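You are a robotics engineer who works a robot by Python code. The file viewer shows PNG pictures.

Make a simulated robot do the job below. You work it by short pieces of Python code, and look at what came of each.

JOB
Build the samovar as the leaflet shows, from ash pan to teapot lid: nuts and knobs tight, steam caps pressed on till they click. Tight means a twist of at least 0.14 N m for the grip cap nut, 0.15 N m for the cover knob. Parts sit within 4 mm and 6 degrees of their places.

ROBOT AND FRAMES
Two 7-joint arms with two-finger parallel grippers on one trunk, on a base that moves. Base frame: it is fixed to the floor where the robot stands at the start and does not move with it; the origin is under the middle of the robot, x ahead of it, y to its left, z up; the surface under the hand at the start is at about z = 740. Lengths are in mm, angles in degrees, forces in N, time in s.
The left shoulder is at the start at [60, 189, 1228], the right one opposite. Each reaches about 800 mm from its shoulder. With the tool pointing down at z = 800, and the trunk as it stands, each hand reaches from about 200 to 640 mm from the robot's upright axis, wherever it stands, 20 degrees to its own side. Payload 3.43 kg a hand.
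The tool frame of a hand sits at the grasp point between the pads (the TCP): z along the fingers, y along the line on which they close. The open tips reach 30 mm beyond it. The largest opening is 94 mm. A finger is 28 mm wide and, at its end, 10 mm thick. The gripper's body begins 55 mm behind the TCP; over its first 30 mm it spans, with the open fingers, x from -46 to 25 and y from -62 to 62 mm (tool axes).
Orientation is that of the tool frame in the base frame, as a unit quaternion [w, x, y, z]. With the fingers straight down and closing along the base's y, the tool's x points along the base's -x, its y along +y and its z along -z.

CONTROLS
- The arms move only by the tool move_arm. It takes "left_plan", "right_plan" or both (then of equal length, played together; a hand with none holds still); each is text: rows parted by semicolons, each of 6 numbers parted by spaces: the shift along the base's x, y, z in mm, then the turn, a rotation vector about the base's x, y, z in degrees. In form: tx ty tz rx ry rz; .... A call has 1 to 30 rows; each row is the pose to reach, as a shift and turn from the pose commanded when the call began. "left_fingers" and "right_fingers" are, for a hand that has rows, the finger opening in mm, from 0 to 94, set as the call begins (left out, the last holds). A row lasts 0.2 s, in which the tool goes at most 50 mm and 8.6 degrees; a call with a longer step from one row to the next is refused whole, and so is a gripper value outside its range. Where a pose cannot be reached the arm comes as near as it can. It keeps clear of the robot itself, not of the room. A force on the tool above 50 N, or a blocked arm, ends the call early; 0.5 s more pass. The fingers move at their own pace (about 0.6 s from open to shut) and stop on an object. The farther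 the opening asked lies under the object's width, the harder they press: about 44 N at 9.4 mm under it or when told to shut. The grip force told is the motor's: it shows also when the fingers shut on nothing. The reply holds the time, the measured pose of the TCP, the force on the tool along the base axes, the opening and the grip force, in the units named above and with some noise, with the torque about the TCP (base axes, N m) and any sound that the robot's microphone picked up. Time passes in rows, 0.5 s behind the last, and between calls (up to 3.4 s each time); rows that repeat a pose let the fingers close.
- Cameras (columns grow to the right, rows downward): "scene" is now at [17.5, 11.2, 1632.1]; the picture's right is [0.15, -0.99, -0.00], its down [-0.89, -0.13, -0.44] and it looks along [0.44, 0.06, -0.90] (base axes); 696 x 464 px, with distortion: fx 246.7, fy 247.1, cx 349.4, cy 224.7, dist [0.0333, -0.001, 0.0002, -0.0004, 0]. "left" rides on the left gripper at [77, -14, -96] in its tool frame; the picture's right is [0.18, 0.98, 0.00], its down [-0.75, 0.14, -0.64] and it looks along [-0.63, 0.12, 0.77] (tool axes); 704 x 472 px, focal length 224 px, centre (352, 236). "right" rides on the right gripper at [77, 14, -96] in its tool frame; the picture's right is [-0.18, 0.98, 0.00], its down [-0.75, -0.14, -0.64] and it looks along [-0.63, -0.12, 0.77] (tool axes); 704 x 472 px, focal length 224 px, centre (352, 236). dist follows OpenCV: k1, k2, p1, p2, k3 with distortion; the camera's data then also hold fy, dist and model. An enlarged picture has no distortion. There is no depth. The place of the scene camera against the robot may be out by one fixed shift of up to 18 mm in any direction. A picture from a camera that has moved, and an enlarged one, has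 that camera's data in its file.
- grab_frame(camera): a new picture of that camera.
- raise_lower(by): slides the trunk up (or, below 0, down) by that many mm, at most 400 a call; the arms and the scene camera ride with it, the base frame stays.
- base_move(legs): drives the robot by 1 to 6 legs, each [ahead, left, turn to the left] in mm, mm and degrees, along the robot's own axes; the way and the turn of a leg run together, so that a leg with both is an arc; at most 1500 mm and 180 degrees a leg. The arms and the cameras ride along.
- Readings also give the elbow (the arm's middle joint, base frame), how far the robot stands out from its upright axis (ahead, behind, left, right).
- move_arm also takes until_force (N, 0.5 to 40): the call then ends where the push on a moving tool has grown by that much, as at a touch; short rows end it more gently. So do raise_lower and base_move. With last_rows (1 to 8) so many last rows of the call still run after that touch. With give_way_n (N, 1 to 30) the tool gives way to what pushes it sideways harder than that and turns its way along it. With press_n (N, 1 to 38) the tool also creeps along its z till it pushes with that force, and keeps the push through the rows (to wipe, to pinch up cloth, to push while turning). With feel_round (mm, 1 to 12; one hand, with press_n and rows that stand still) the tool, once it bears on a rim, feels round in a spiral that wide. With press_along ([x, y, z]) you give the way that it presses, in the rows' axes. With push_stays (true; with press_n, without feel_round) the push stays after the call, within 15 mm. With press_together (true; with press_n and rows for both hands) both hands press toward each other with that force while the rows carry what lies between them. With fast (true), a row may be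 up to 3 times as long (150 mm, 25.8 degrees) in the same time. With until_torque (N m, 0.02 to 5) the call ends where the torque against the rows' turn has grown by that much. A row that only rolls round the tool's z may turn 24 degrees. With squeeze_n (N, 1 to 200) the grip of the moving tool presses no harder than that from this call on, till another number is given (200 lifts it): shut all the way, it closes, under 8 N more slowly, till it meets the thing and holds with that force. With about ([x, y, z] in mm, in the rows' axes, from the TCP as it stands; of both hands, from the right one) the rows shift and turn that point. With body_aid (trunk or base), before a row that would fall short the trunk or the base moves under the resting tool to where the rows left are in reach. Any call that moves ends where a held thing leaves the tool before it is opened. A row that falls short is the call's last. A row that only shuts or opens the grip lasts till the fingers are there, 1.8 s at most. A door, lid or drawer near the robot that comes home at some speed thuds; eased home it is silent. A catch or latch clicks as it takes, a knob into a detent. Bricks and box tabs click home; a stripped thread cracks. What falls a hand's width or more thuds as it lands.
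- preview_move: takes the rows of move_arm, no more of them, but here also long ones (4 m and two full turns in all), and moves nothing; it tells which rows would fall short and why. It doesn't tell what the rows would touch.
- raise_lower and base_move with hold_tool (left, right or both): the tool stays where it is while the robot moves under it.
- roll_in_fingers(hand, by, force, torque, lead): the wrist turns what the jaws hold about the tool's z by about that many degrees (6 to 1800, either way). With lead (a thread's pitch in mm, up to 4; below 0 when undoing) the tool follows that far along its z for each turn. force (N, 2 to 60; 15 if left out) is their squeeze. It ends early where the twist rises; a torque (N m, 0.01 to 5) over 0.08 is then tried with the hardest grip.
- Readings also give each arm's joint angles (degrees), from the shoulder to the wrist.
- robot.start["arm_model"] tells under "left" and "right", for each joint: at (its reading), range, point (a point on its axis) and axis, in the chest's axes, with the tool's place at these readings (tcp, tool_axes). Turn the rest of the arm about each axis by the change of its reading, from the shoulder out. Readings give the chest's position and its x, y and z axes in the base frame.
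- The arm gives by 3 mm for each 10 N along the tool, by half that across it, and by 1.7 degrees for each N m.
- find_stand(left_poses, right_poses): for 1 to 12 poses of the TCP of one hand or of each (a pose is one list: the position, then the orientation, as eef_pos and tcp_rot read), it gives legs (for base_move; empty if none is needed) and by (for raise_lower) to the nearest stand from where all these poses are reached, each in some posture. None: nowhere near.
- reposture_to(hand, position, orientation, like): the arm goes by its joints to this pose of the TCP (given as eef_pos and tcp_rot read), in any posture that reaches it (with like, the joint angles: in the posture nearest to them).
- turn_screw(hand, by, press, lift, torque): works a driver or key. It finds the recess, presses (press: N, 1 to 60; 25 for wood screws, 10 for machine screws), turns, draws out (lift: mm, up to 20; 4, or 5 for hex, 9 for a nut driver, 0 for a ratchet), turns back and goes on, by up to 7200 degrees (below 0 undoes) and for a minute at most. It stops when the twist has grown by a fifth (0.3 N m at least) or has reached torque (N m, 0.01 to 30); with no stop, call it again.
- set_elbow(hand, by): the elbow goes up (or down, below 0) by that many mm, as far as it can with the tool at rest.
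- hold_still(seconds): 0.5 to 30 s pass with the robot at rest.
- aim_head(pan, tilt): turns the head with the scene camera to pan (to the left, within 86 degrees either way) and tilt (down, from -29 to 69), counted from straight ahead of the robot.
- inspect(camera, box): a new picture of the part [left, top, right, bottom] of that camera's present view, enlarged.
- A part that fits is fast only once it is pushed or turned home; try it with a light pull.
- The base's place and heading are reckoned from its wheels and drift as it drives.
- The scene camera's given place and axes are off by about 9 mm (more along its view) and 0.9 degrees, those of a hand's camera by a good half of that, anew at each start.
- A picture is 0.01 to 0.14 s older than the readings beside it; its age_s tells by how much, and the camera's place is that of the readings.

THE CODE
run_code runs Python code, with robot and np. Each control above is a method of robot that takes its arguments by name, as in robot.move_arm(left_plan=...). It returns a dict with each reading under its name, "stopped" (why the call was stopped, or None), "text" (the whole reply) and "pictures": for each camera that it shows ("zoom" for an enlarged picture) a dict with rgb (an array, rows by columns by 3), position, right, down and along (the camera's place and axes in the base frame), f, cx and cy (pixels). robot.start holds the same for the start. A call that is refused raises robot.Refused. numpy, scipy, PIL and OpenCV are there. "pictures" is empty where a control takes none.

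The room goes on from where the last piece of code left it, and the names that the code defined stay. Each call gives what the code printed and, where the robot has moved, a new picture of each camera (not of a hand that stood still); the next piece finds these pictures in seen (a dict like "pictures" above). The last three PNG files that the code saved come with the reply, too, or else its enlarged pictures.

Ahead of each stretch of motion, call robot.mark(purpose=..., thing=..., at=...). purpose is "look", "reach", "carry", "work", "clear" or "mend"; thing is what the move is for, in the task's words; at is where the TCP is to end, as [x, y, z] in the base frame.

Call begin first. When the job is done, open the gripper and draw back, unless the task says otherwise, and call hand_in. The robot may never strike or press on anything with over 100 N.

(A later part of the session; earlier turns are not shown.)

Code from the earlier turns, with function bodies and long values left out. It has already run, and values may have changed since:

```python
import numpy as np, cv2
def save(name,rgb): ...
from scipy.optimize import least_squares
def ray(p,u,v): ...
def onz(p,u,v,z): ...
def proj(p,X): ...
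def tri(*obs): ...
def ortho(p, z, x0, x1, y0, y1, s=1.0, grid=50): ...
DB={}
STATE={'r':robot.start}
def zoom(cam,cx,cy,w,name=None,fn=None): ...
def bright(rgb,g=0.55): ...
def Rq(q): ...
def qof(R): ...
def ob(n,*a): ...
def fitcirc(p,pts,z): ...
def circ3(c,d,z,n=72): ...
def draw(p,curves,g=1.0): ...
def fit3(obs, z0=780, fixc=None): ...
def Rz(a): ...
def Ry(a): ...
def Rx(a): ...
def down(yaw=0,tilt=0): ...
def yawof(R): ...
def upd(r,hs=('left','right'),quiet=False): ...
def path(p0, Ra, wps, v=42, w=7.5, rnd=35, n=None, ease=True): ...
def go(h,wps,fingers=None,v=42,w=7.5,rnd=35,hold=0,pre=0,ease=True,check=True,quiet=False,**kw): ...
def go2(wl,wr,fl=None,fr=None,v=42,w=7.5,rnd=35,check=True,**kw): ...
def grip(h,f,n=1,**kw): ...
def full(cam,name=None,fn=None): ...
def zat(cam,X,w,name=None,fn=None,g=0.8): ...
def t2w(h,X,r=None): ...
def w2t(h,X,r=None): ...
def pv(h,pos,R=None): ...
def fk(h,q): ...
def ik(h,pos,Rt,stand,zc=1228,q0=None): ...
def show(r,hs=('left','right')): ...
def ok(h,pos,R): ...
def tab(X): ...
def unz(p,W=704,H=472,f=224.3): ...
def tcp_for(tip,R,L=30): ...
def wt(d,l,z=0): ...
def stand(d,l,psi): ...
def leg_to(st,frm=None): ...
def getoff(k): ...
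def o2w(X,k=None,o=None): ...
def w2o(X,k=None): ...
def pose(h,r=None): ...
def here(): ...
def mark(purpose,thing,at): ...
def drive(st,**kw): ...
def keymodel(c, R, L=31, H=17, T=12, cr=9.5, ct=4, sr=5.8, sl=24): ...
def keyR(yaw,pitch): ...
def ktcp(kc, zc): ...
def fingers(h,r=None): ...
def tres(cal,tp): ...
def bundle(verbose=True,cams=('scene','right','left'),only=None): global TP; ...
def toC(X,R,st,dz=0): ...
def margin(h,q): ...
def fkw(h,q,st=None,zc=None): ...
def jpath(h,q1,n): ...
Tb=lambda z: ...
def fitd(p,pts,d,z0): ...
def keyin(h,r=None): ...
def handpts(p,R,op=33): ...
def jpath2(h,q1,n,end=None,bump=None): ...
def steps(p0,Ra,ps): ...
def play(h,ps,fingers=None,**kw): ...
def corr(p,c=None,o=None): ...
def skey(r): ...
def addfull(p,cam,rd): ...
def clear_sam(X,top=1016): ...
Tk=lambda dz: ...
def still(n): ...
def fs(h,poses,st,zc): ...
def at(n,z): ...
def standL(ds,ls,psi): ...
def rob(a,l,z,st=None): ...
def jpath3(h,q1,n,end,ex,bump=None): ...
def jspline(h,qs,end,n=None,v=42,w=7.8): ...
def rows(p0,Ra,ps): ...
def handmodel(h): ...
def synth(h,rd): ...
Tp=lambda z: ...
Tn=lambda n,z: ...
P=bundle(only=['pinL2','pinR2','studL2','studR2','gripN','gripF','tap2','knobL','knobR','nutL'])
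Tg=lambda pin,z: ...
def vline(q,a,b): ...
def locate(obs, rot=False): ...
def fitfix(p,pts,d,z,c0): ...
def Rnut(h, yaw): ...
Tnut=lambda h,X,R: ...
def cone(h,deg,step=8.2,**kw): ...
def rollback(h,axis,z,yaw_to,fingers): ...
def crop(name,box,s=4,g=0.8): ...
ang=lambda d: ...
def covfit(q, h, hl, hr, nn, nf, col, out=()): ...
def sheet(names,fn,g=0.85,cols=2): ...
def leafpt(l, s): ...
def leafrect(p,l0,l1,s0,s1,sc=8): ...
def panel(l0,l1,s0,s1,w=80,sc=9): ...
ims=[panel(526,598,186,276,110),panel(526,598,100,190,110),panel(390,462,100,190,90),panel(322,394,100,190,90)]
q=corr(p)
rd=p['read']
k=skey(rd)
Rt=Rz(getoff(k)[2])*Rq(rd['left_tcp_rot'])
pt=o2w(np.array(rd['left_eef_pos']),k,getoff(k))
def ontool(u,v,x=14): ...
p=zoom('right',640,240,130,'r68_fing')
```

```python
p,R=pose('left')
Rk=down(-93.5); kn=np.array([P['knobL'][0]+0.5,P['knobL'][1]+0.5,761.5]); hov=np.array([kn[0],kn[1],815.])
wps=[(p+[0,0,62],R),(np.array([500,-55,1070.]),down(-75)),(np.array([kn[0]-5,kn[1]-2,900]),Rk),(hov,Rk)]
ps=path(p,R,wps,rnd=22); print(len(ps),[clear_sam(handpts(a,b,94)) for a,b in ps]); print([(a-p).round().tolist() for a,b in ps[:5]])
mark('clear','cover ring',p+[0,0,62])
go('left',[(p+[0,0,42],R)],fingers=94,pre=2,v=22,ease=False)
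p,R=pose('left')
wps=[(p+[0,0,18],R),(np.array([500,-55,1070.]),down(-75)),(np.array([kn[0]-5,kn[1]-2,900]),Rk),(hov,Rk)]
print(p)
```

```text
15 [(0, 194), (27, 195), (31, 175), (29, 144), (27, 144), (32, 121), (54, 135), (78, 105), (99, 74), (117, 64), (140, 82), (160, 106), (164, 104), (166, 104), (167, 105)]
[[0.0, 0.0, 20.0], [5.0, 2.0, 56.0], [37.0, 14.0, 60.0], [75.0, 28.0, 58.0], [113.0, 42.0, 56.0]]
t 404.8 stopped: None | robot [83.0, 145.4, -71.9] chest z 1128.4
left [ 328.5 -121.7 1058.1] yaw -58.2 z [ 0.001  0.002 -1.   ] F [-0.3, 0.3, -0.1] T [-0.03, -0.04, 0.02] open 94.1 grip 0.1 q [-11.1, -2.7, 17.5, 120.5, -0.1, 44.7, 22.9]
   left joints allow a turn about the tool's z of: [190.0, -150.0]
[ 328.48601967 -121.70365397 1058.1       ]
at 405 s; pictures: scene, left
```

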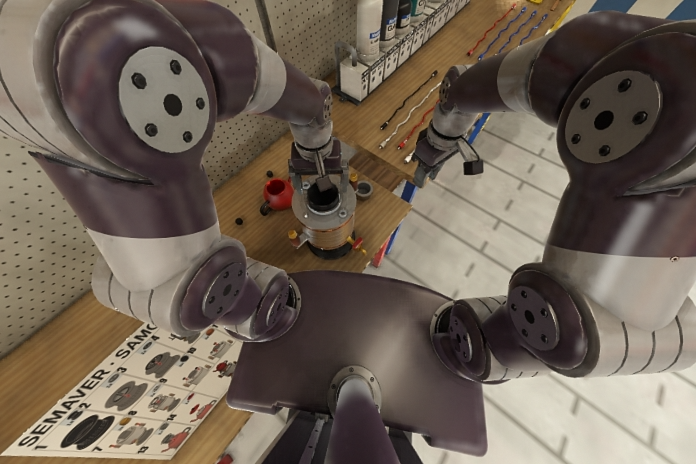

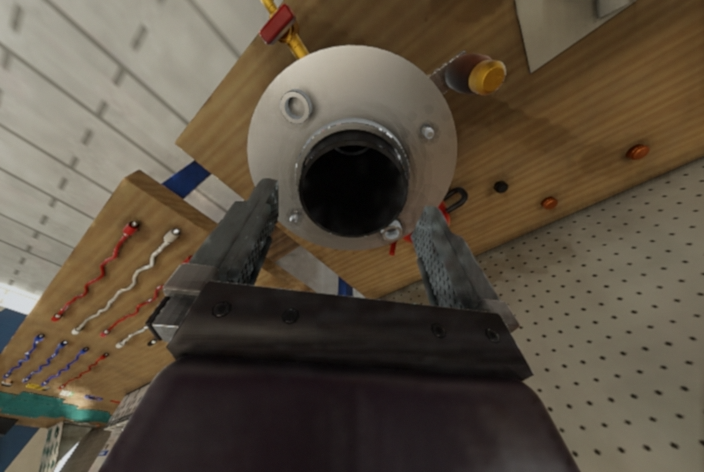

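```python
pt=zoom('left',355,165,250,'l69_top'); save('b.png',bright(pt['rgb'],0.9))
zat('right',[327,-118,990],230,'r69_top','c.png'); zat('scene',[327,-118,990],117,'s69_top')
mark('reach','cover knob',hov-[0,0,39])
go('left',wps,fingers=42,rnd=40)
zat('left',kn-[0,0,8],130,'l70_knob','a.png',g=0.6)
```

```text
t 408.1 stopped: None | robot [83.0, 145.4, -71.9] chest z 1131.2
left [632.6  -9.2 812.9] yaw -93.2 z [-0.    -0.003 -1.   ] F [-0.4, -0.6, 0.8] T [0.02, 0.01, 0.02] open 42.2 grip 0.1 q [44.3, 43.2, 27.1, 92.0, 0.7, 17.7, -68.4]
   left joints allow a turn about the tool's z of: [100.0, -240.0]
at 408 s; pictures: scene, left, b.png, c.png, a.png
```

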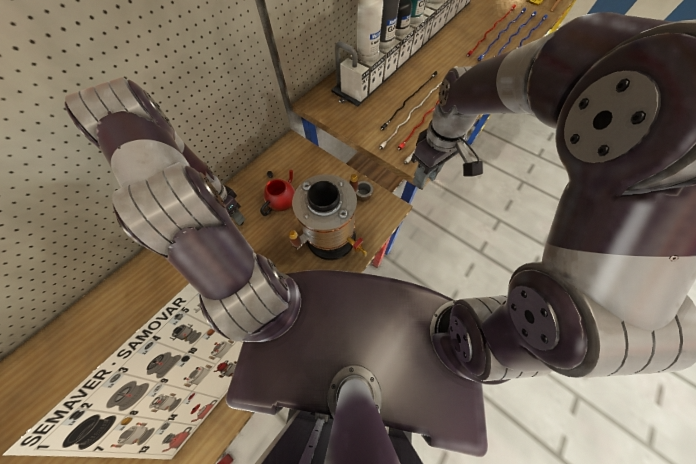

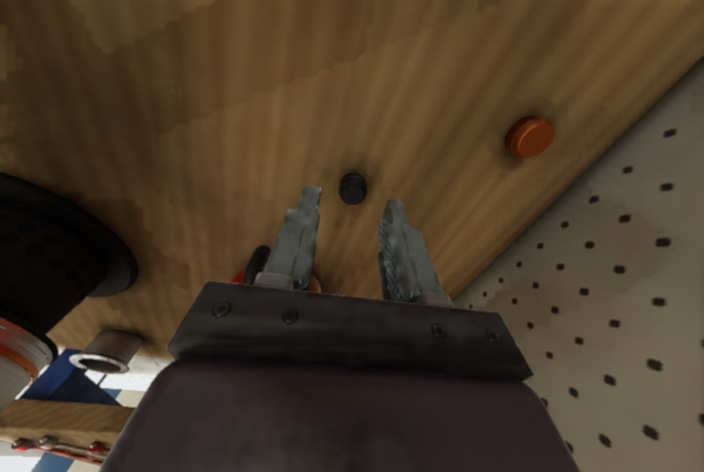

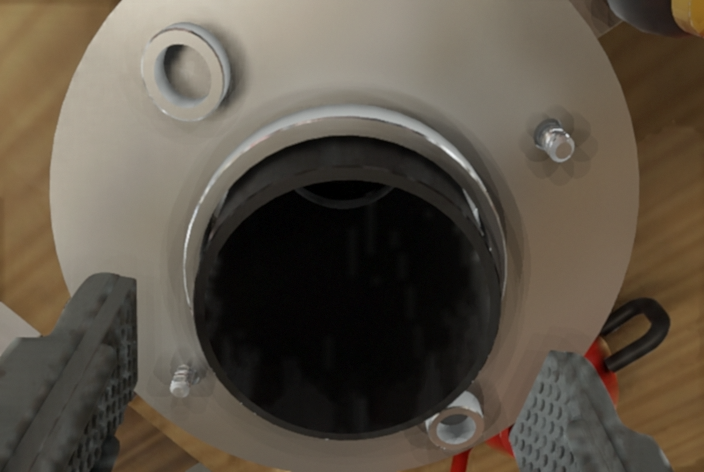

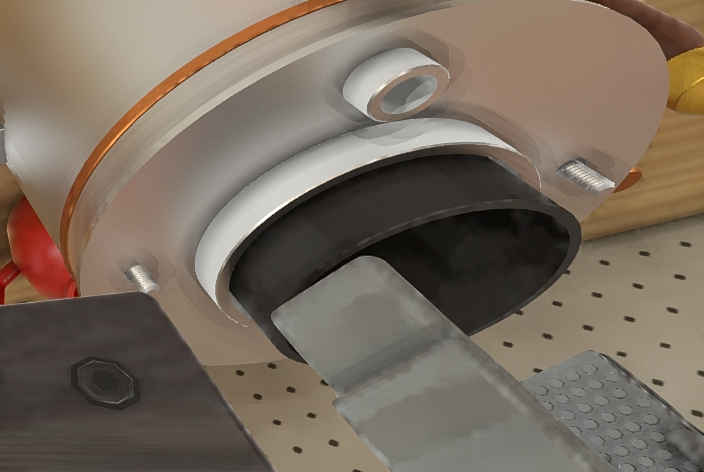

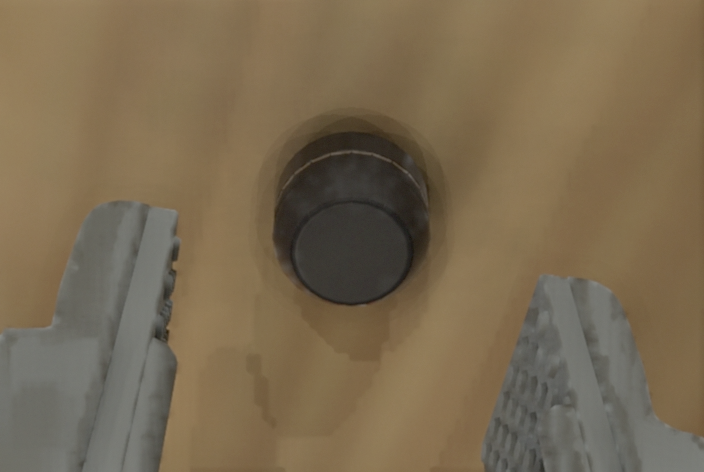

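```python
q=corr(DB['l70_knob'])
top=[(293,254),(303,222),(328,205),(353,201),(382,207),(405,226),(413,254),(403,283),(380,299),(352,304),(323,298),(301,280)]
for z in (759,761,763): print(z,fitcirc(q,top,z))
kc=fitcirc(q,top,761)[0]
line=[(281,192),(298,169),(325,155),(353,151),(382,157),(408,173),(424,196)]
low=[(283,172),(300,150),(325,136),(353,131),(382,137),(408,154),(422,175)]
def fitz(q,pts,c):
    s=least_squares(lambda x:[np.linalg.norm(onz(q,u,v,x[0])[:2]-c)-x[1]/2 for u,v in pts],[750,22]); return s.x.round(1),np.abs(s.fun).max().round(2)
print(fitz(q,line,kc),fitz(q,low,kc))
print(w2t('left',np.r_[kc,761]))
qt=corr(DB['l69_top'])
stL=onz(qt,562,149,995); stR=onz(qt,180,389,995); nzF=onz(qt,183,74,993.8); nzB=onz(qt,455,427,993.8)
print(stL,stR,nzF,nzB,(stL+stR)/2,(nzF+nzB)/2,np.linalg.norm(stL-stR),ang(stL-stR),ang(nzB-nzF))
print(fitcirc(qt,[(194,305),(210,240),(265,187),(345,166),(425,187),(480,240),(500,305),(480,372),(425,421),(345,440),(270,421),(212,368)],1016))
```

```text
759 (array([634.2, -11.4]), np.float64(17.0), np.float64(0.22))
761 (array([634. , -10.3]), np.float64(16.8), np.float64(0.21))
763 (array([633.8,  -9.2]), np.float64(16.5), np.float64(0.21))
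(array([752.1,  22.6]), np.float64(0.24)) (array([745.5,  22.6]), np.float64(0.07))
[-0.85306166  1.50045195 51.90282302]
[340.85403595 -56.57324995 995.        ] [ 312.52704029 -178.85044752  995.        ] [ 264.74886371 -105.37387231  993.8       ] [ 388.39858855 -131.32809978  993.8       ] [ 326.69053812 -117.71184873  995.        ] [ 326.57372613 -118.35098605  993.8       ] 125.51546409825717 76.96 -11.85
(array([ 327. , -118.2]), np.float64(76.2), np.float64(0.52))
at 408 s; pictures: none, as the robot has not moved
```

```python
p,R=pose('left')
t=np.array([kc[0],kc[1],775.5])
go('left',[(np.r_[t[:2],795],Rk),(t,Rk)],v=10,rnd=8)
pk=zat('left',np.r_[kc,755],130,'l71_knob','a.png',g=0.6)
```

```text
t 409.8 stopped: None | robot [83.0, 145.4, -71.9] chest z 1131.2
left [633.8  -8.7 778.3] yaw -93.7 z [-0.006 -0.003 -1.   ] F [-0.1, 0.8, 0.5] T [0.02, -0.02, -0.01] open 42.2 grip 0.1 q [44.7, 49.6, 27.8, 87.4, 0.8, 15.4, -69.3]
   left joints allow a turn about the tool's z of: [100.0, -240.0]
at 410 s; pictures: scene, left, a.png
```

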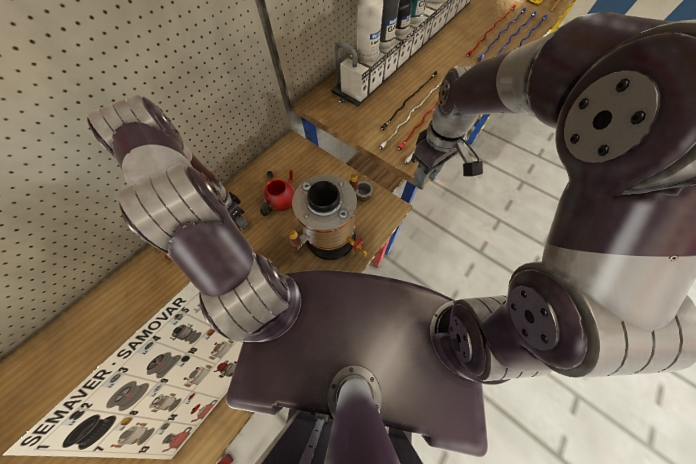

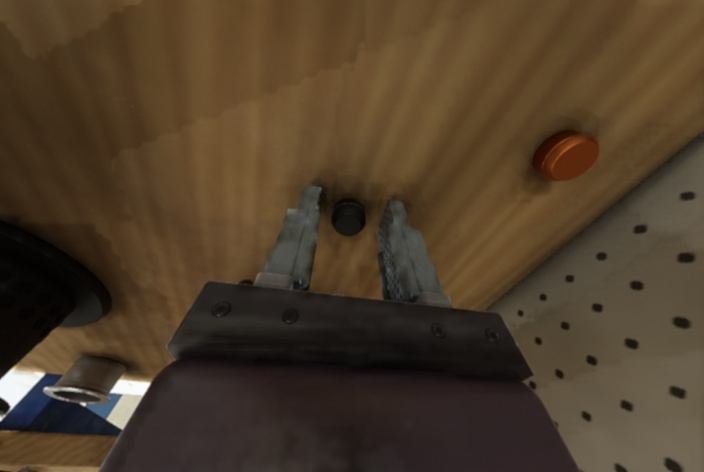

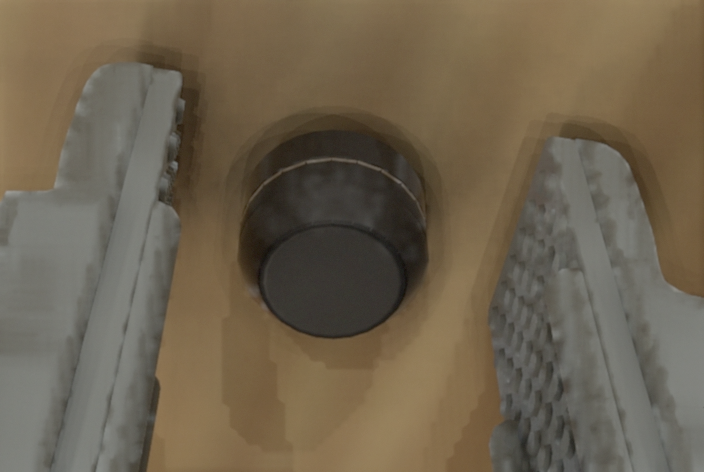

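```python
q=corr(DB['l71_knob'])
top=[(259,282),(272,249),(302,229),(333,224),(367,230),(395,251),(406,283),(395,313),(366,332),(333,338),(300,331),(271,312)]
print(fitd(q,top,16.8,761)); kc=fitcirc(q,top,761); print(kc); kc=kc[0]
kt=w2t('left',np.r_[kc,761]); print(kt)
p,R=pose('left'); t=p+R.apply([kt[0],kt[1]*0.5,0])+[0,0,-2.3]
play('left',[(t,R)]*2)
grip('left',0)
pk=zat('left',np.r_[kc,755],130,'l72_knob','a.png',g=0.6)
```

```text
(array([632.1, -10.6, 764. ]), 0.16)
(array([632.3, -12.9]), np.float64(17.2), np.float64(0.16))
[-4.27086934 -1.15717271 17.32004358]
t 410.6 stopped: None | robot [83.0, 145.4, -71.9] chest z 1131.2
left [635.1 -12.2 774.8] yaw -93.7 z [-0.006 -0.003 -1.   ] F [1.0, -0.2, 0.8] T [0.0, -0.04, -0.01] open 42.2 grip 0.1 q [44.1, 50.1, 27.7, 86.8, 0.8, 15.5, -68.7]
   left joints allow a turn about the tool's z of: [100.0, -240.0]
t 411.2 stopped: None | robot [83.0, 145.4, -71.9] chest z 1131.2
left [633.9 -12.1 774.1] yaw -93.7 z [-0.007 -0.001 -1.   ] F [-0.1, -0.4, 1.3] T [0.01, -0.01, -0.01] open 21.8 grip 44.3 q [44.1, 50.0, 27.7, 86.9, 0.7, 15.6, -68.7]
   left_mean force: [-0.09, -0.05, 0.11] | left joints allow a turn about the tool's z of: [100.0, -240.0]
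at 411 s; pictures: scene, left, a.png
```

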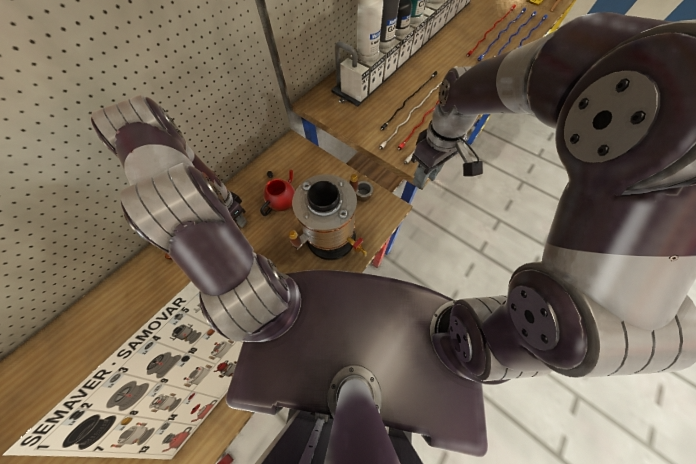

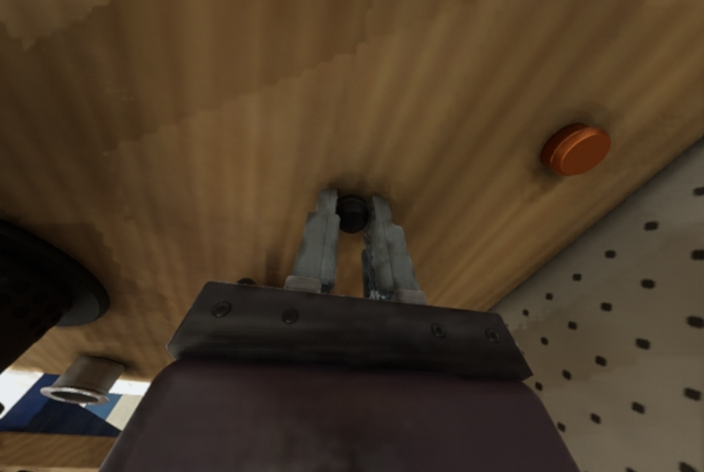

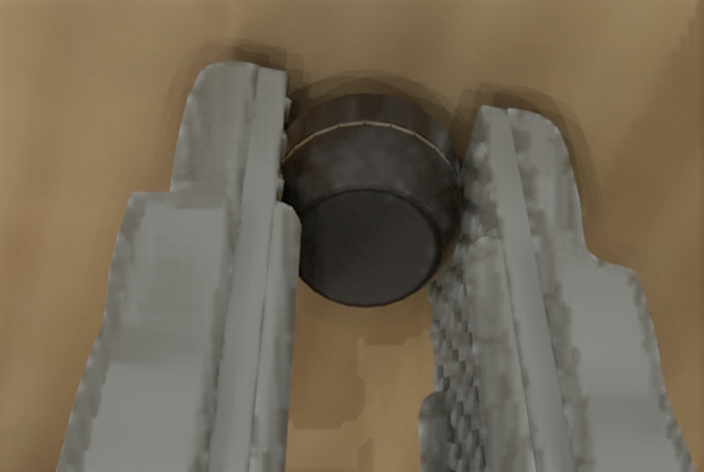

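```python
def knobfit(q,h,top,line,low,dt=17.0,dc=22.8,z0=None):
    p,R=pose(h)
    def res(x):
        r=[]
        for pts,hh,dd in ((top,21.3,dt),(line,12.2,dc),(low,5.6,dc)):
            for u,v in pts:
                o,d=ray(q,u,v); o=R.inv().apply(o-p); d=R.inv().apply(d); X=o+d*(x[2]-hh-o[2])/d[2]; r.append(np.linalg.norm(X[:2]-x[:2])-dd/2)
        if z0 is not None: r.append((x[2]-z0)*0.3)
        return r
    s=least_squares(res,[0,0,34]); return s.x.round(2),np.abs(s.fun).max().round(2)
q=corr(DB['l72_knob'])
top=[(303,216),(333,195),(366,189),(400,195),(430,216),(441,248),(430,280),(400,300),(366,306),(333,300),(305,281)]
line=[(287,158),(305,140),(335,127),(366,123),(400,128),(432,144),(455,168)]
low=[(300,115),(330,99),(366,94),(400,99),(435,116)]
print(knobfit(q,'left',top,line,low), knobfit(q,'left',top,line,low,z0=34.1))
```

```text
(array([7.500e-01, 2.000e-02, 3.566e+01]), np.float64(0.29)) (array([ 1.08, -0.05, 35.14]), np.float64(0.31))
at 411 s; pictures: none, as the robot has not moved
```

```python
KT=np.array([0.9,0,35.3]); p,R=pose('left')
stL=np.array([341.2,-56.0,995]); hov=stL+[0,0,14]-Rk.apply(KT)
wps=[(p+[0,0,60],Rk),(np.array([560,-10,940.]),Rk),(np.array([430,-25,1066.]),Rk),(hov+[2,8,22],Rk),(hov,Rk)]
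ps=path(p,R,wps); print(len(ps),[clear_sam(handpts(a,b,22),984) for a,b in ps])
mark('carry','cover knob',hov-[0,0,18])
go('left',wps)
print(t2w('left',KT))
zat('left',t2w('left',KT),117,'l73_stud','a.png',g=0.7)
zat('right',stL+[0,0,5],117,'r73_stud','b.png')
zat('scene',stL,117,'s73_stud','c.png')
```

```text
14 [(167, 106), (163, 102), (147, 89), (126, 69), (104, 47), (85, 34), (77, 53), (80, 81), (60, 69), (54, 106), (52, 83), (50, 120), (41, 128), (30, 126)]
t 415.1 stopped: None | robot [83.0, 145.4, -71.9] chest z 1130.9
left [ 342.6  -58.1 1047.6] yaw -93.8 z [ 0.006  0.003 -1.   ] F [-0.1, 0.1, 0.6] T [0.04, -0.03, -0.03] open 21.8 grip 44.2 q [-5.3, -11.7, 19.4, 132.7, -0.7, 39.4, -18.0]
   left joints allow a turn about the tool's z of: [150.0, -190.0]
[ 342.82676653  -57.09791704 1012.30351551]
at 415 s; pictures: scene, left, a.png, b.png, c.png
```

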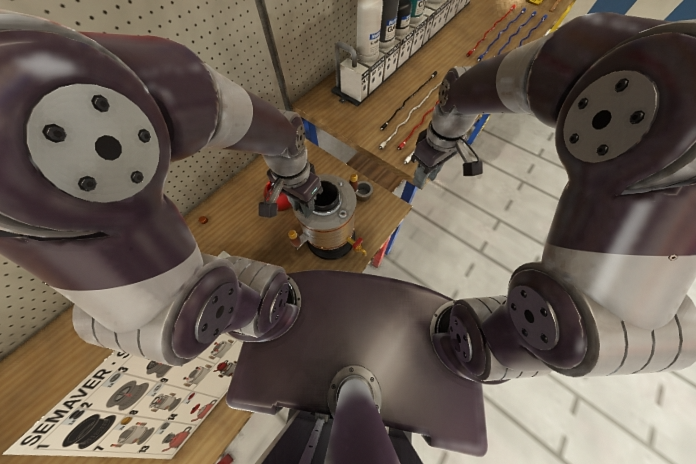

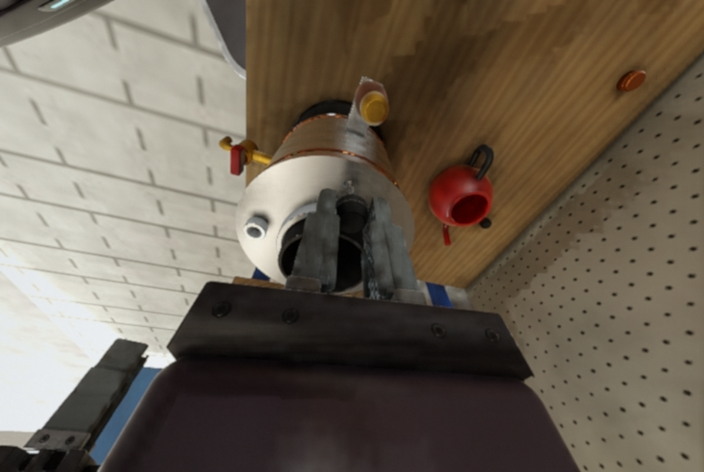

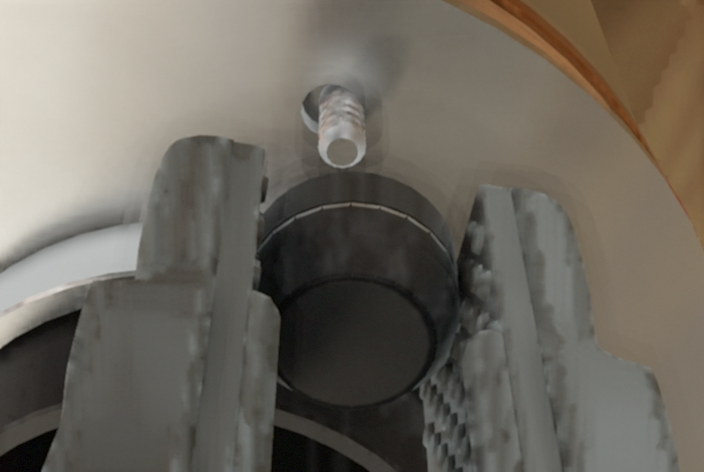

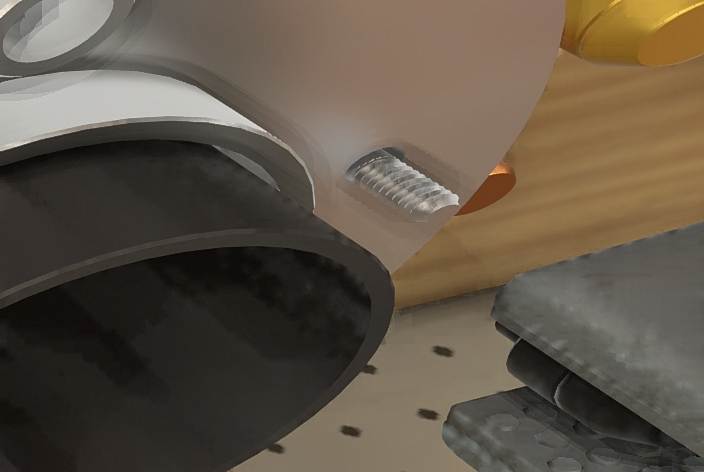

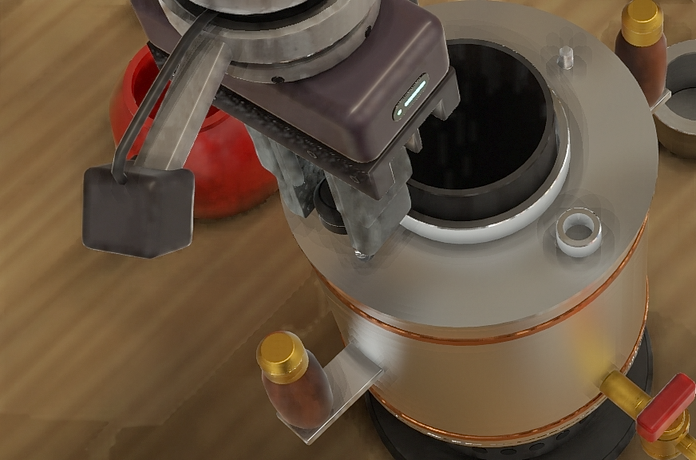

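```python
q=corr(DB['l73_stud']); qt=corr(DB['l69_top'])
print(tri((q,342,152),(qt,562,149)))
for z in (993,995,997): print(z,onz(q,342,152,z), onz(q,335,110,z-11))
top=[(285,305),(317,285),(352,279),(388,286),(420,308),(434,345),(422,378),(390,400),(352,407),(317,400),(290,383)]
line=[(262,243),(285,221),(317,208),(352,204),(388,209),(422,225),(447,252)]
low=[(280,194),(315,177),(352,173),(388,178),(425,197)]
print(knobfit(q,'left',top,line,low,z0=35.3))
print(t2w('left',KT))
qr=corr(DB['r73_stud']); print(tri((q,342,152),(qr,445,211)), onz(qr,445,211,995))
# finger tips seen from the right camera
pts=t2w('left',np.array([[x,y,30] for x in (-13,13) for y in (-11,-20,11,20)]))
save('b.png',draw(qr,[pts,circ3(t2w('left',KT),22.8,t2w('left',KT)[2]+5.6,40),circ3(t2w('left',KT),22.8,t2w('left',KT)[2]+12.2,40),circ3(onz(q,342,152,995),4,995,12)],0.7))
```

```text
(array([341.45185837, -56.57800566, 993.76004745]), [0.1, 0.1])
993 [341.55796662 -57.03248786 993.        ] [340.6293191  -56.89802738 982.        ]
995 [341.42676783 -55.96235952 995.        ] [340.51831081 -55.90155506 984.        ]
997 [341.29556903 -54.89223118 997.        ] [340.40730251 -54.90508274 986.        ]
(array([ 0.4 , -0.09, 36.03]), np.float64(0.35))
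[ 342.82676653  -57.09791704 1012.30351551]
(array([341.26745617, -55.85533387, 994.74569841]), [0.3, 0.3]) [340.46609535 -56.03340557 995.        ]
at 415 s; pictures: b.png
```

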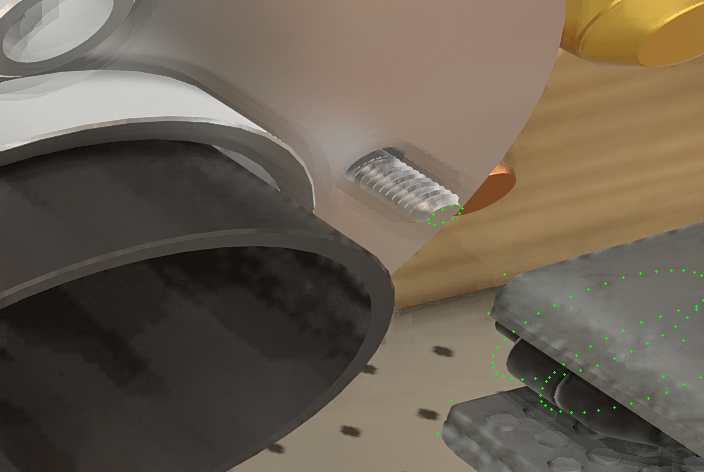

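```python
KT=np.array([0.6,0,35.7]); stL=np.array([341.4,-56.2,994.5])
p,R=pose('left'); b=t2w('left',KT); d=stL+[0,0,3.5]-b; print(d); d[:2]*=0.8
go('left',[(p+d,R)],v=6)
print(t2w('left',KT))
zat('left',t2w('left',KT),117,'l74_stud','a.png',g=0.7)
zat('right',stL+[0,0,5],80,'r74_stud','b.png',g=0.6)
zat('scene',stL,80,'s74_stud','c.png')
```

```text
[ -1.4091819    1.19615671 -13.90258674]
t 416.2 stopped: None | robot [83.0, 145.4, -71.9] chest z 1135.4
left [ 339.7  -56.2 1031.4] yaw -93.8 z [ 0.006  0.003 -1.   ] F [0.2, 0.3, 0.3] T [-0.04, 0.01, -0.06] open 21.8 grip 43.7 q [-5.8, -10.3, 21.5, 133.8, -0.8, 34.9, -17.4]
   left joints allow a turn about the tool's z of: [150.0, -190.0]
[339.93182532 -55.50914344 995.70258674]
at 416 s; pictures: scene, left, a.png, b.png, c.png
```

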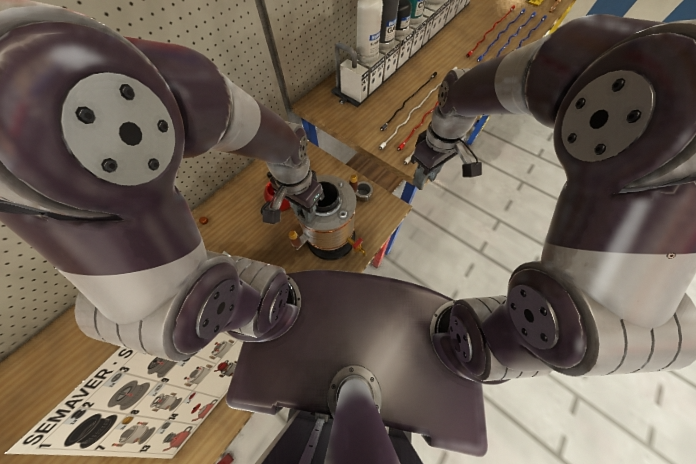

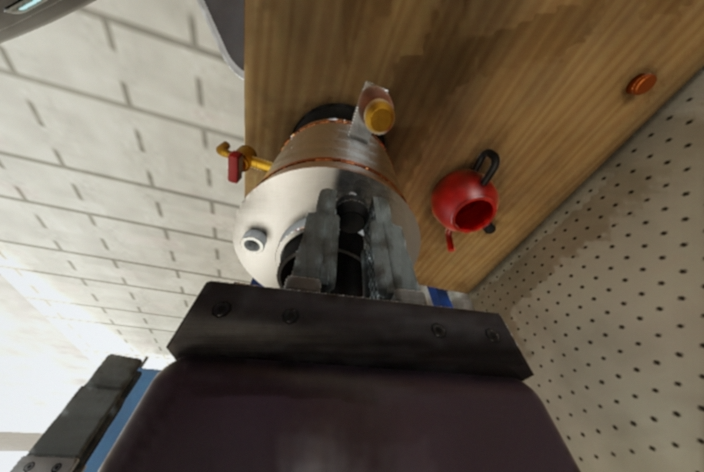

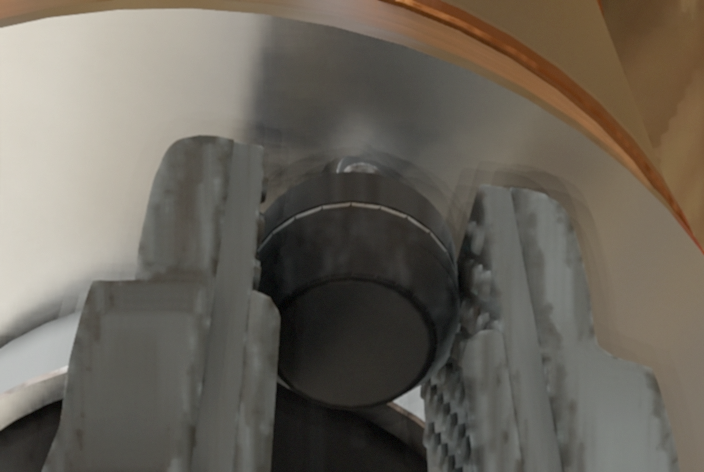

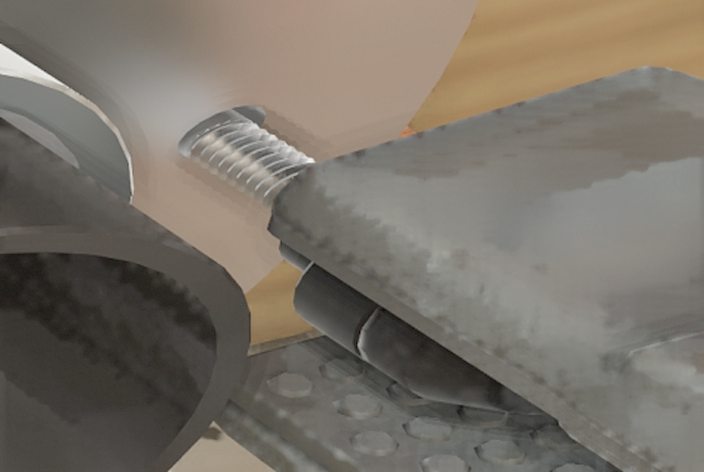

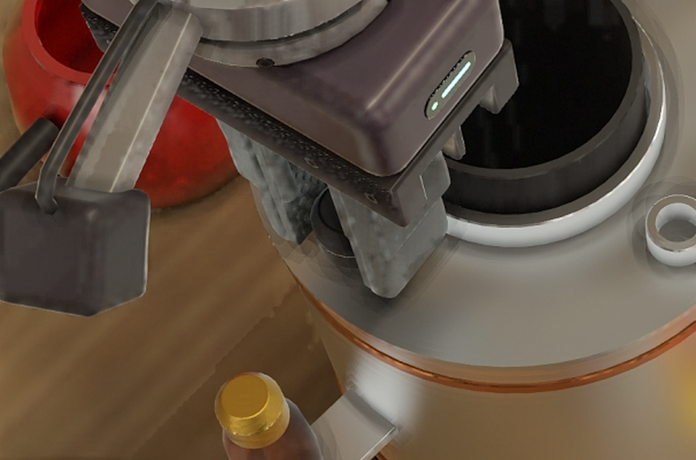

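```python
p,R=pose('left'); d=np.array([0.9,-0.4,0])
play('left',[(p+d*k,R) for k in (1,1,1,1,1,1,1)],press_n=4)
print(t2w('left',KT))
zat('left',t2w('left',KT),117,'l75_stud','a.png',g=0.7)
zat('right',stL+[0,0,5],80,'r75_stud','b.png',g=0.6)
```

```text
t 418.1 stopped: None | robot [83.0, 145.4, -71.9] chest z 1135.4
left [ 340.2  -55.8 1024.7] yaw -93.8 z [ 0.006  0.003 -1.   ] F [-0.5, 0.0, -1.4] T [-0.02, 0.0, 0.01] open 21.8 grip 43.8 q [-5.6, -9.4, 22.4, 133.8, -0.8, 33.1, -17.5]
   left_mean force: [0.26, -0.74, 0.17] | left joints allow a turn about the tool's z of: [150.0, -190.0]
[340.41551468 -55.08956675 989.00258674]
at 418 s; pictures: scene, left, a.png, b.png
```

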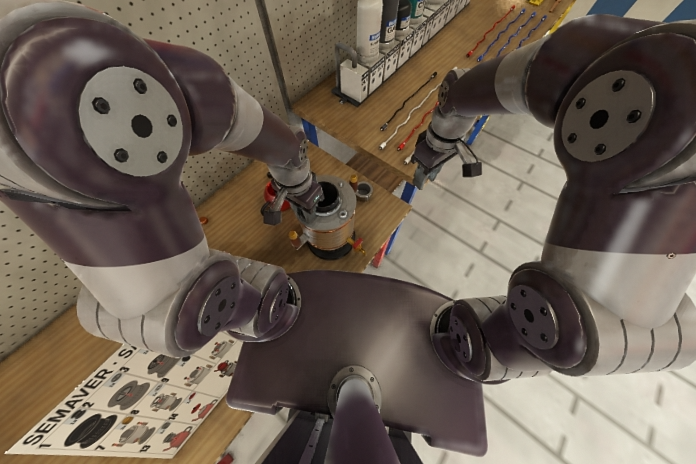

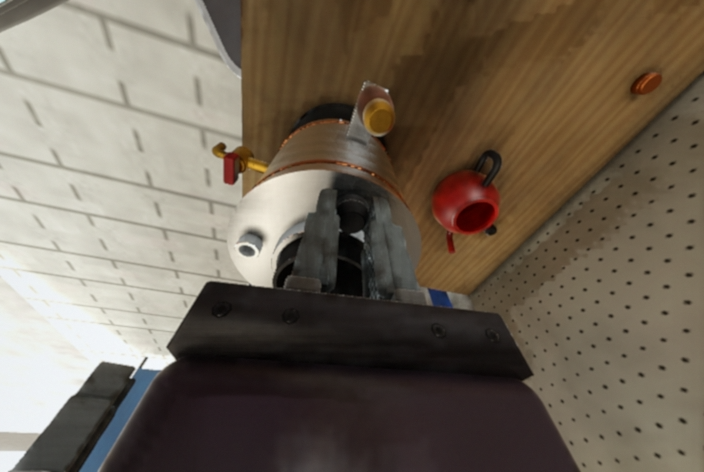

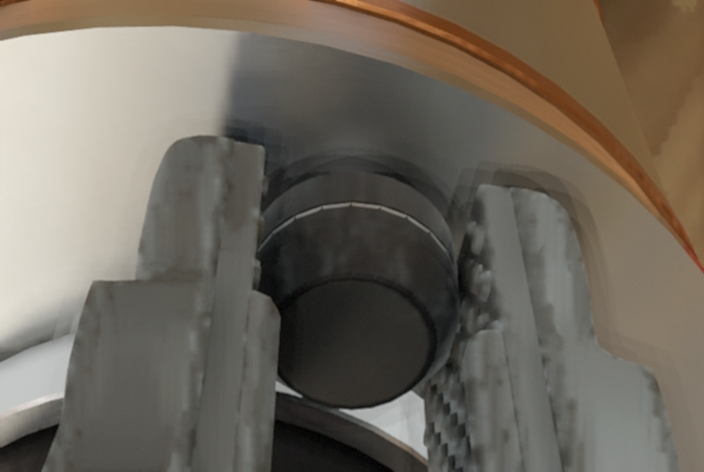

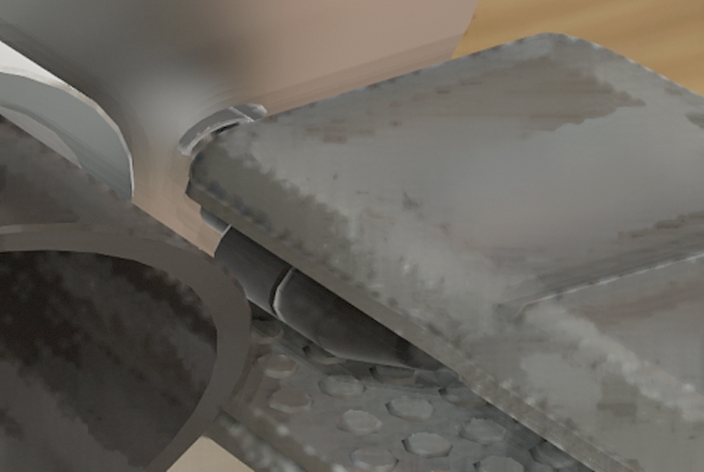

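```python
p,R=pose('left')
mark('work','cover knob',p-[0,0,1])
play('left',[(p,Rz(-a)*R) for a in (0,0,7,14,21,27,27)],press_n=4)
print(t2w('left',KT)); print(STATE['r']['text'][-200:])
zat('right',stL+[0,0,5],80,'r76_stud','b.png',g=0.6)
```

```text
t 419.7 stopped: None | robot [83.0, 145.4, -71.9] chest z 1135.4
left [ 341.2  -56.4 1022.4] yaw -120.3 z [ 0.003 -0.001 -1.   ] F [-1.6, -1.4, 1.9] T [-0.02, 0.01, 0.02] open 21.8 grip 43.7 q [-5.3, -9.1, 22.8, 133.8, -0.2, 32.4, -45.0]
   left joints allow a turn about the tool's z of: [120.0, -210.0]
[341.60070928 -55.9527688  986.70061949]
71.9]
stands out: [450.0, 265.0, 260.0, 268.0]
chest position: [83.9, 145.6, 1135.4]
chest axes: [[0.3067, -0.9518, -0.0008], [0.9518, 0.3067, 0.0], [0.0003, -0.0007, 1.0]]
head pan, tilt: [8.4, 63.8]
at 420 s; pictures: scene, left, b.png
```

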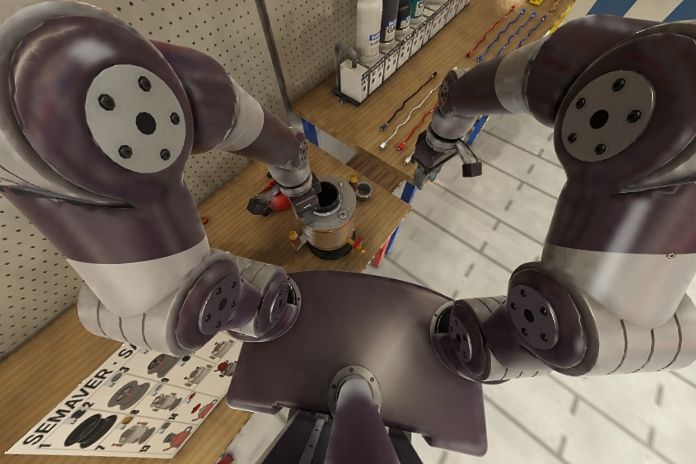

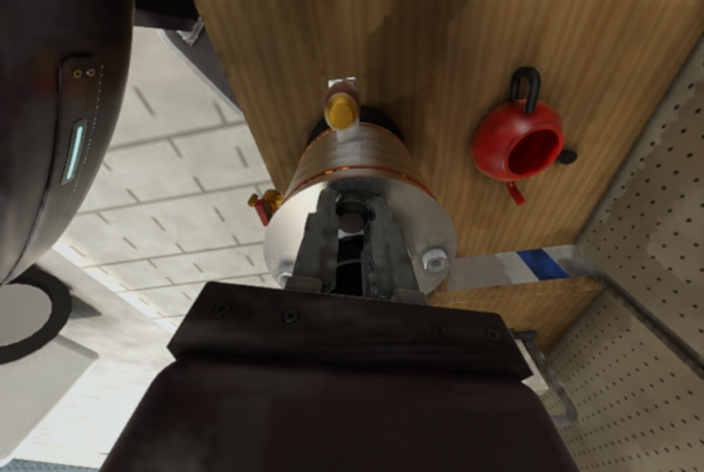

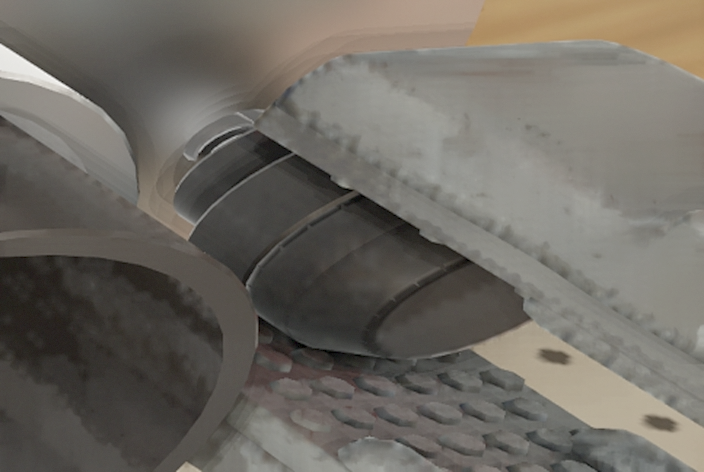

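```python
def rollrows(angs,shift=(0,0,0),wait=1,hs=False):
    Q=Rz(-getoff(skey(STATE['r']))[2]); s=Q.apply(np.array(shift,float))
    out=['0 0 0 0 0 0']*wait
    if np.linalg.norm(s)>1e-6: out.append('%.2f %.2f %.2f 0 0 0'%tuple(s))
    out+=['%.2f %.2f %.2f 0 0 %.2f'%(*s,a) for a in angs]
    return '; '.join(out)
def steps(a,m=23.5):
    n=int(np.ceil(abs(a)/m)); return [a*(i+1)/n for i in range(n)]
def brief(h,tag):
    r=STATE['r']; p,R=pose(h); Q=Rz(getoff(skey(r))[2])
    print(tag,'t%.0f'%r['clock'],p.round(1),'yaw %.1f'%yawof(R),'F',Q.apply(r[h+'_contact_force']).round(1),'Tz',r[h+'_wrist_torque'][2],'op',r[h+'_opening'],'g',r[h+'_gripper_force'],r['stopped'] and r['stopped'][:70])
def back(h,yaw_to,op=26.5,shift=(0,0,0)):
    a=(yaw_to-yawof(pose(h)[1])+180)%360-180
    r=upd(robot.move_arm(**{h+'_plan':rollrows(steps(a),shift),h+'_fingers':op},until_force=6),quiet=True); brief(h,'back'); return r
def fwd(h,yaw_to,op=17,tq=0.1,m=23.5,wait=1):
    a=(yaw_to-yawof(pose(h)[1])+180)%360-180; assert a<0
    r=upd(robot.move_arm(**{h+'_plan':rollrows(steps(a,m),wait=wait),h+'_fingers':op},until_torque=tq),quiet=True); brief(h,'fwd '); return r
YM=-103.0
back('left',YM+34,shift=(-0.2,0,5.6))
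zat('right',stL+[0,0,5],80,'r77_stud','b.png',g=0.6)
zat('left',t2w('left',KT),160,'l77_stud','a.png',g=0.7)
zat('scene',stL,80,'s77_stud','c.png')
```

```text
back t421 [ 340.3  -55.5 1027.9] yaw -69.0 F [0.2 0.5 0.3] Tz -0.02 op 26.6 g 0.2 None
at 421 s; pictures: scene, left, b.png, a.png, c.png
```

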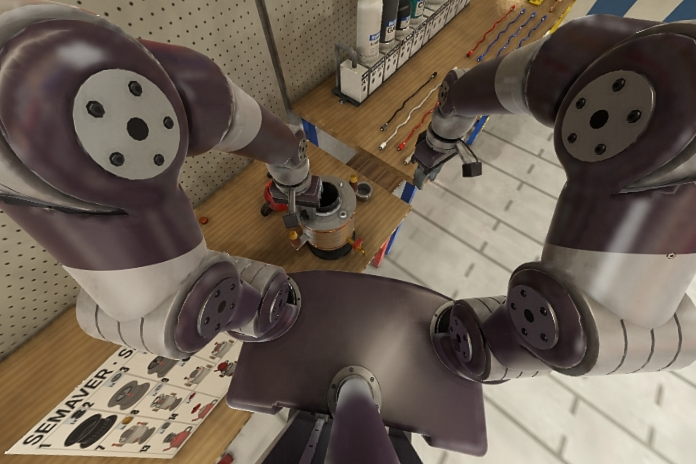

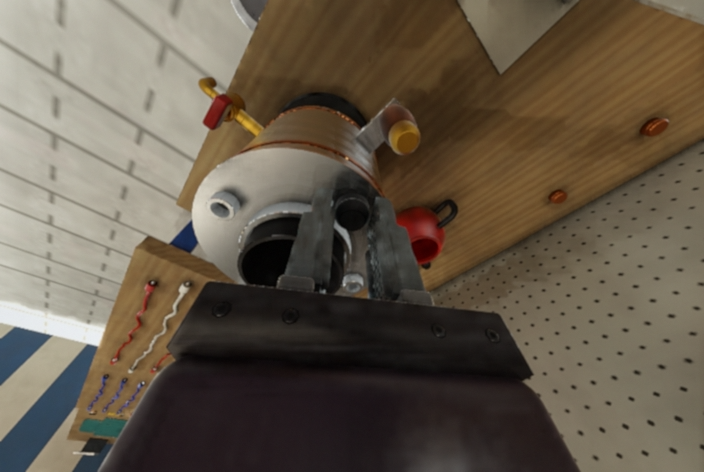

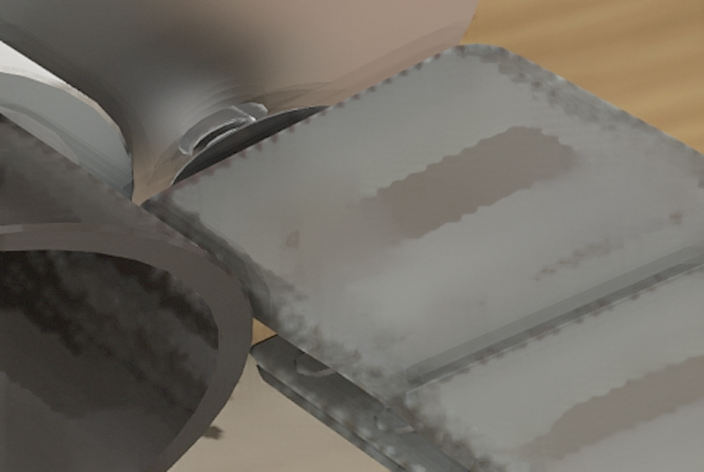

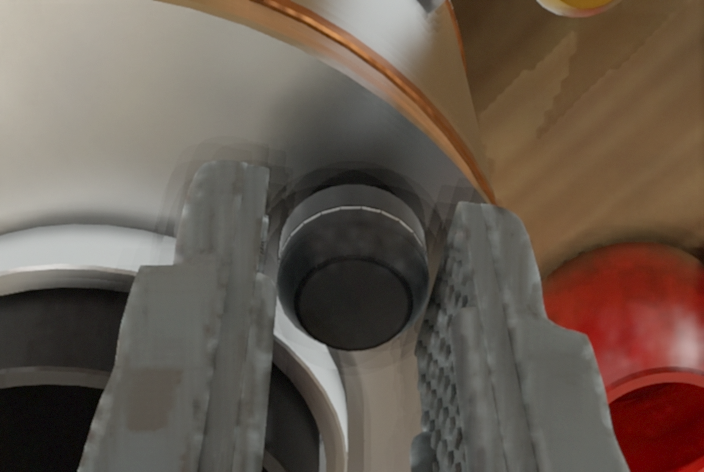

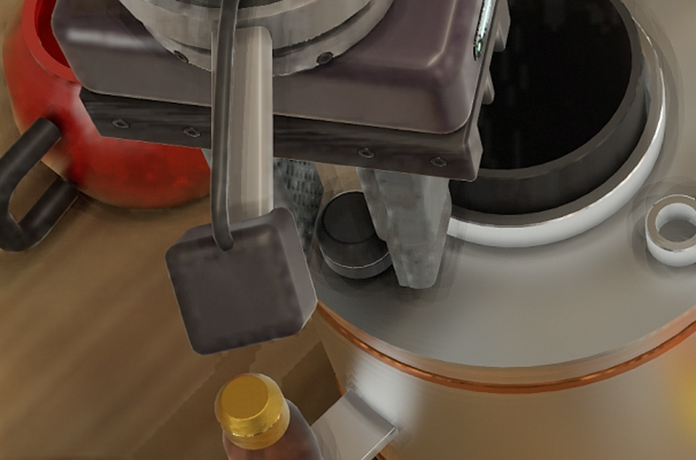

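```python
q=corr(DB['l77_stud'])
print(knobfit(q,'left',[(295,302),(305,275),(330,259),(353,256),(380,260),(403,277),(412,302),(403,329),(380,346),(353,350),(327,345),(304,327)],[(282,245),(300,224),(325,211),(353,207),(382,211),(408,226),(424,250)],[(297,205),(325,188),(353,184),(382,188),(408,205)]))
tot=27
for i in range(3):
    r=fwd('left',YM-34); tot+=68
    if r['stopped']: break
    if i==2: zat('right',stL+[0,0,5],80,'r78_stud','b.png',g=0.6); zat('left',t2w('left',KT),160,'l78_stud','a.png',g=0.7)
    r=back('left',YM+34)
    if r['stopped']: break
zat('right',stL+[0,0,5],80,'r79_stud','c.png',g=0.6)
```

```text
(array([-0.8 ,  0.69, 40.3 ]), np.float64(0.29))
fwd  t423 [ 340.8  -55.4 1027.4] yaw -137.4 F [-0.8  1.   1.9] Tz -0.01 op 22.0 g 23.5 None
back t424 [ 340.2  -56.4 1027.1] yaw -68.8 F [-0.2  0.3  0.4] Tz 0.02 op 27.2 g 0.1 None
fwd  t426 [ 340.1  -56.  1026.7] yaw -137.0 F [ 0.2 -0.4  2. ] Tz 0.02 op 21.7 g 20.5 None
back t427 [ 340.7  -55.4 1025.8] yaw -68.9 F [-1.2  0.2 -0.2] Tz 0.0 op 26.5 g 0.0 None
fwd  t429 [ 341.1  -55.3 1025.5] yaw -137.5 F [-2.3  1.6  0. ] Tz 0.03 op 21.8 g 22.8 None
back t430 [ 340.5  -55.2 1026.7] yaw -68.6 F [-0.4  0.1 -0.1] Tz 0.02 op 27.2 g 0.0 None
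at 430 s; pictures: scene, b.png, a.png, c.png
```

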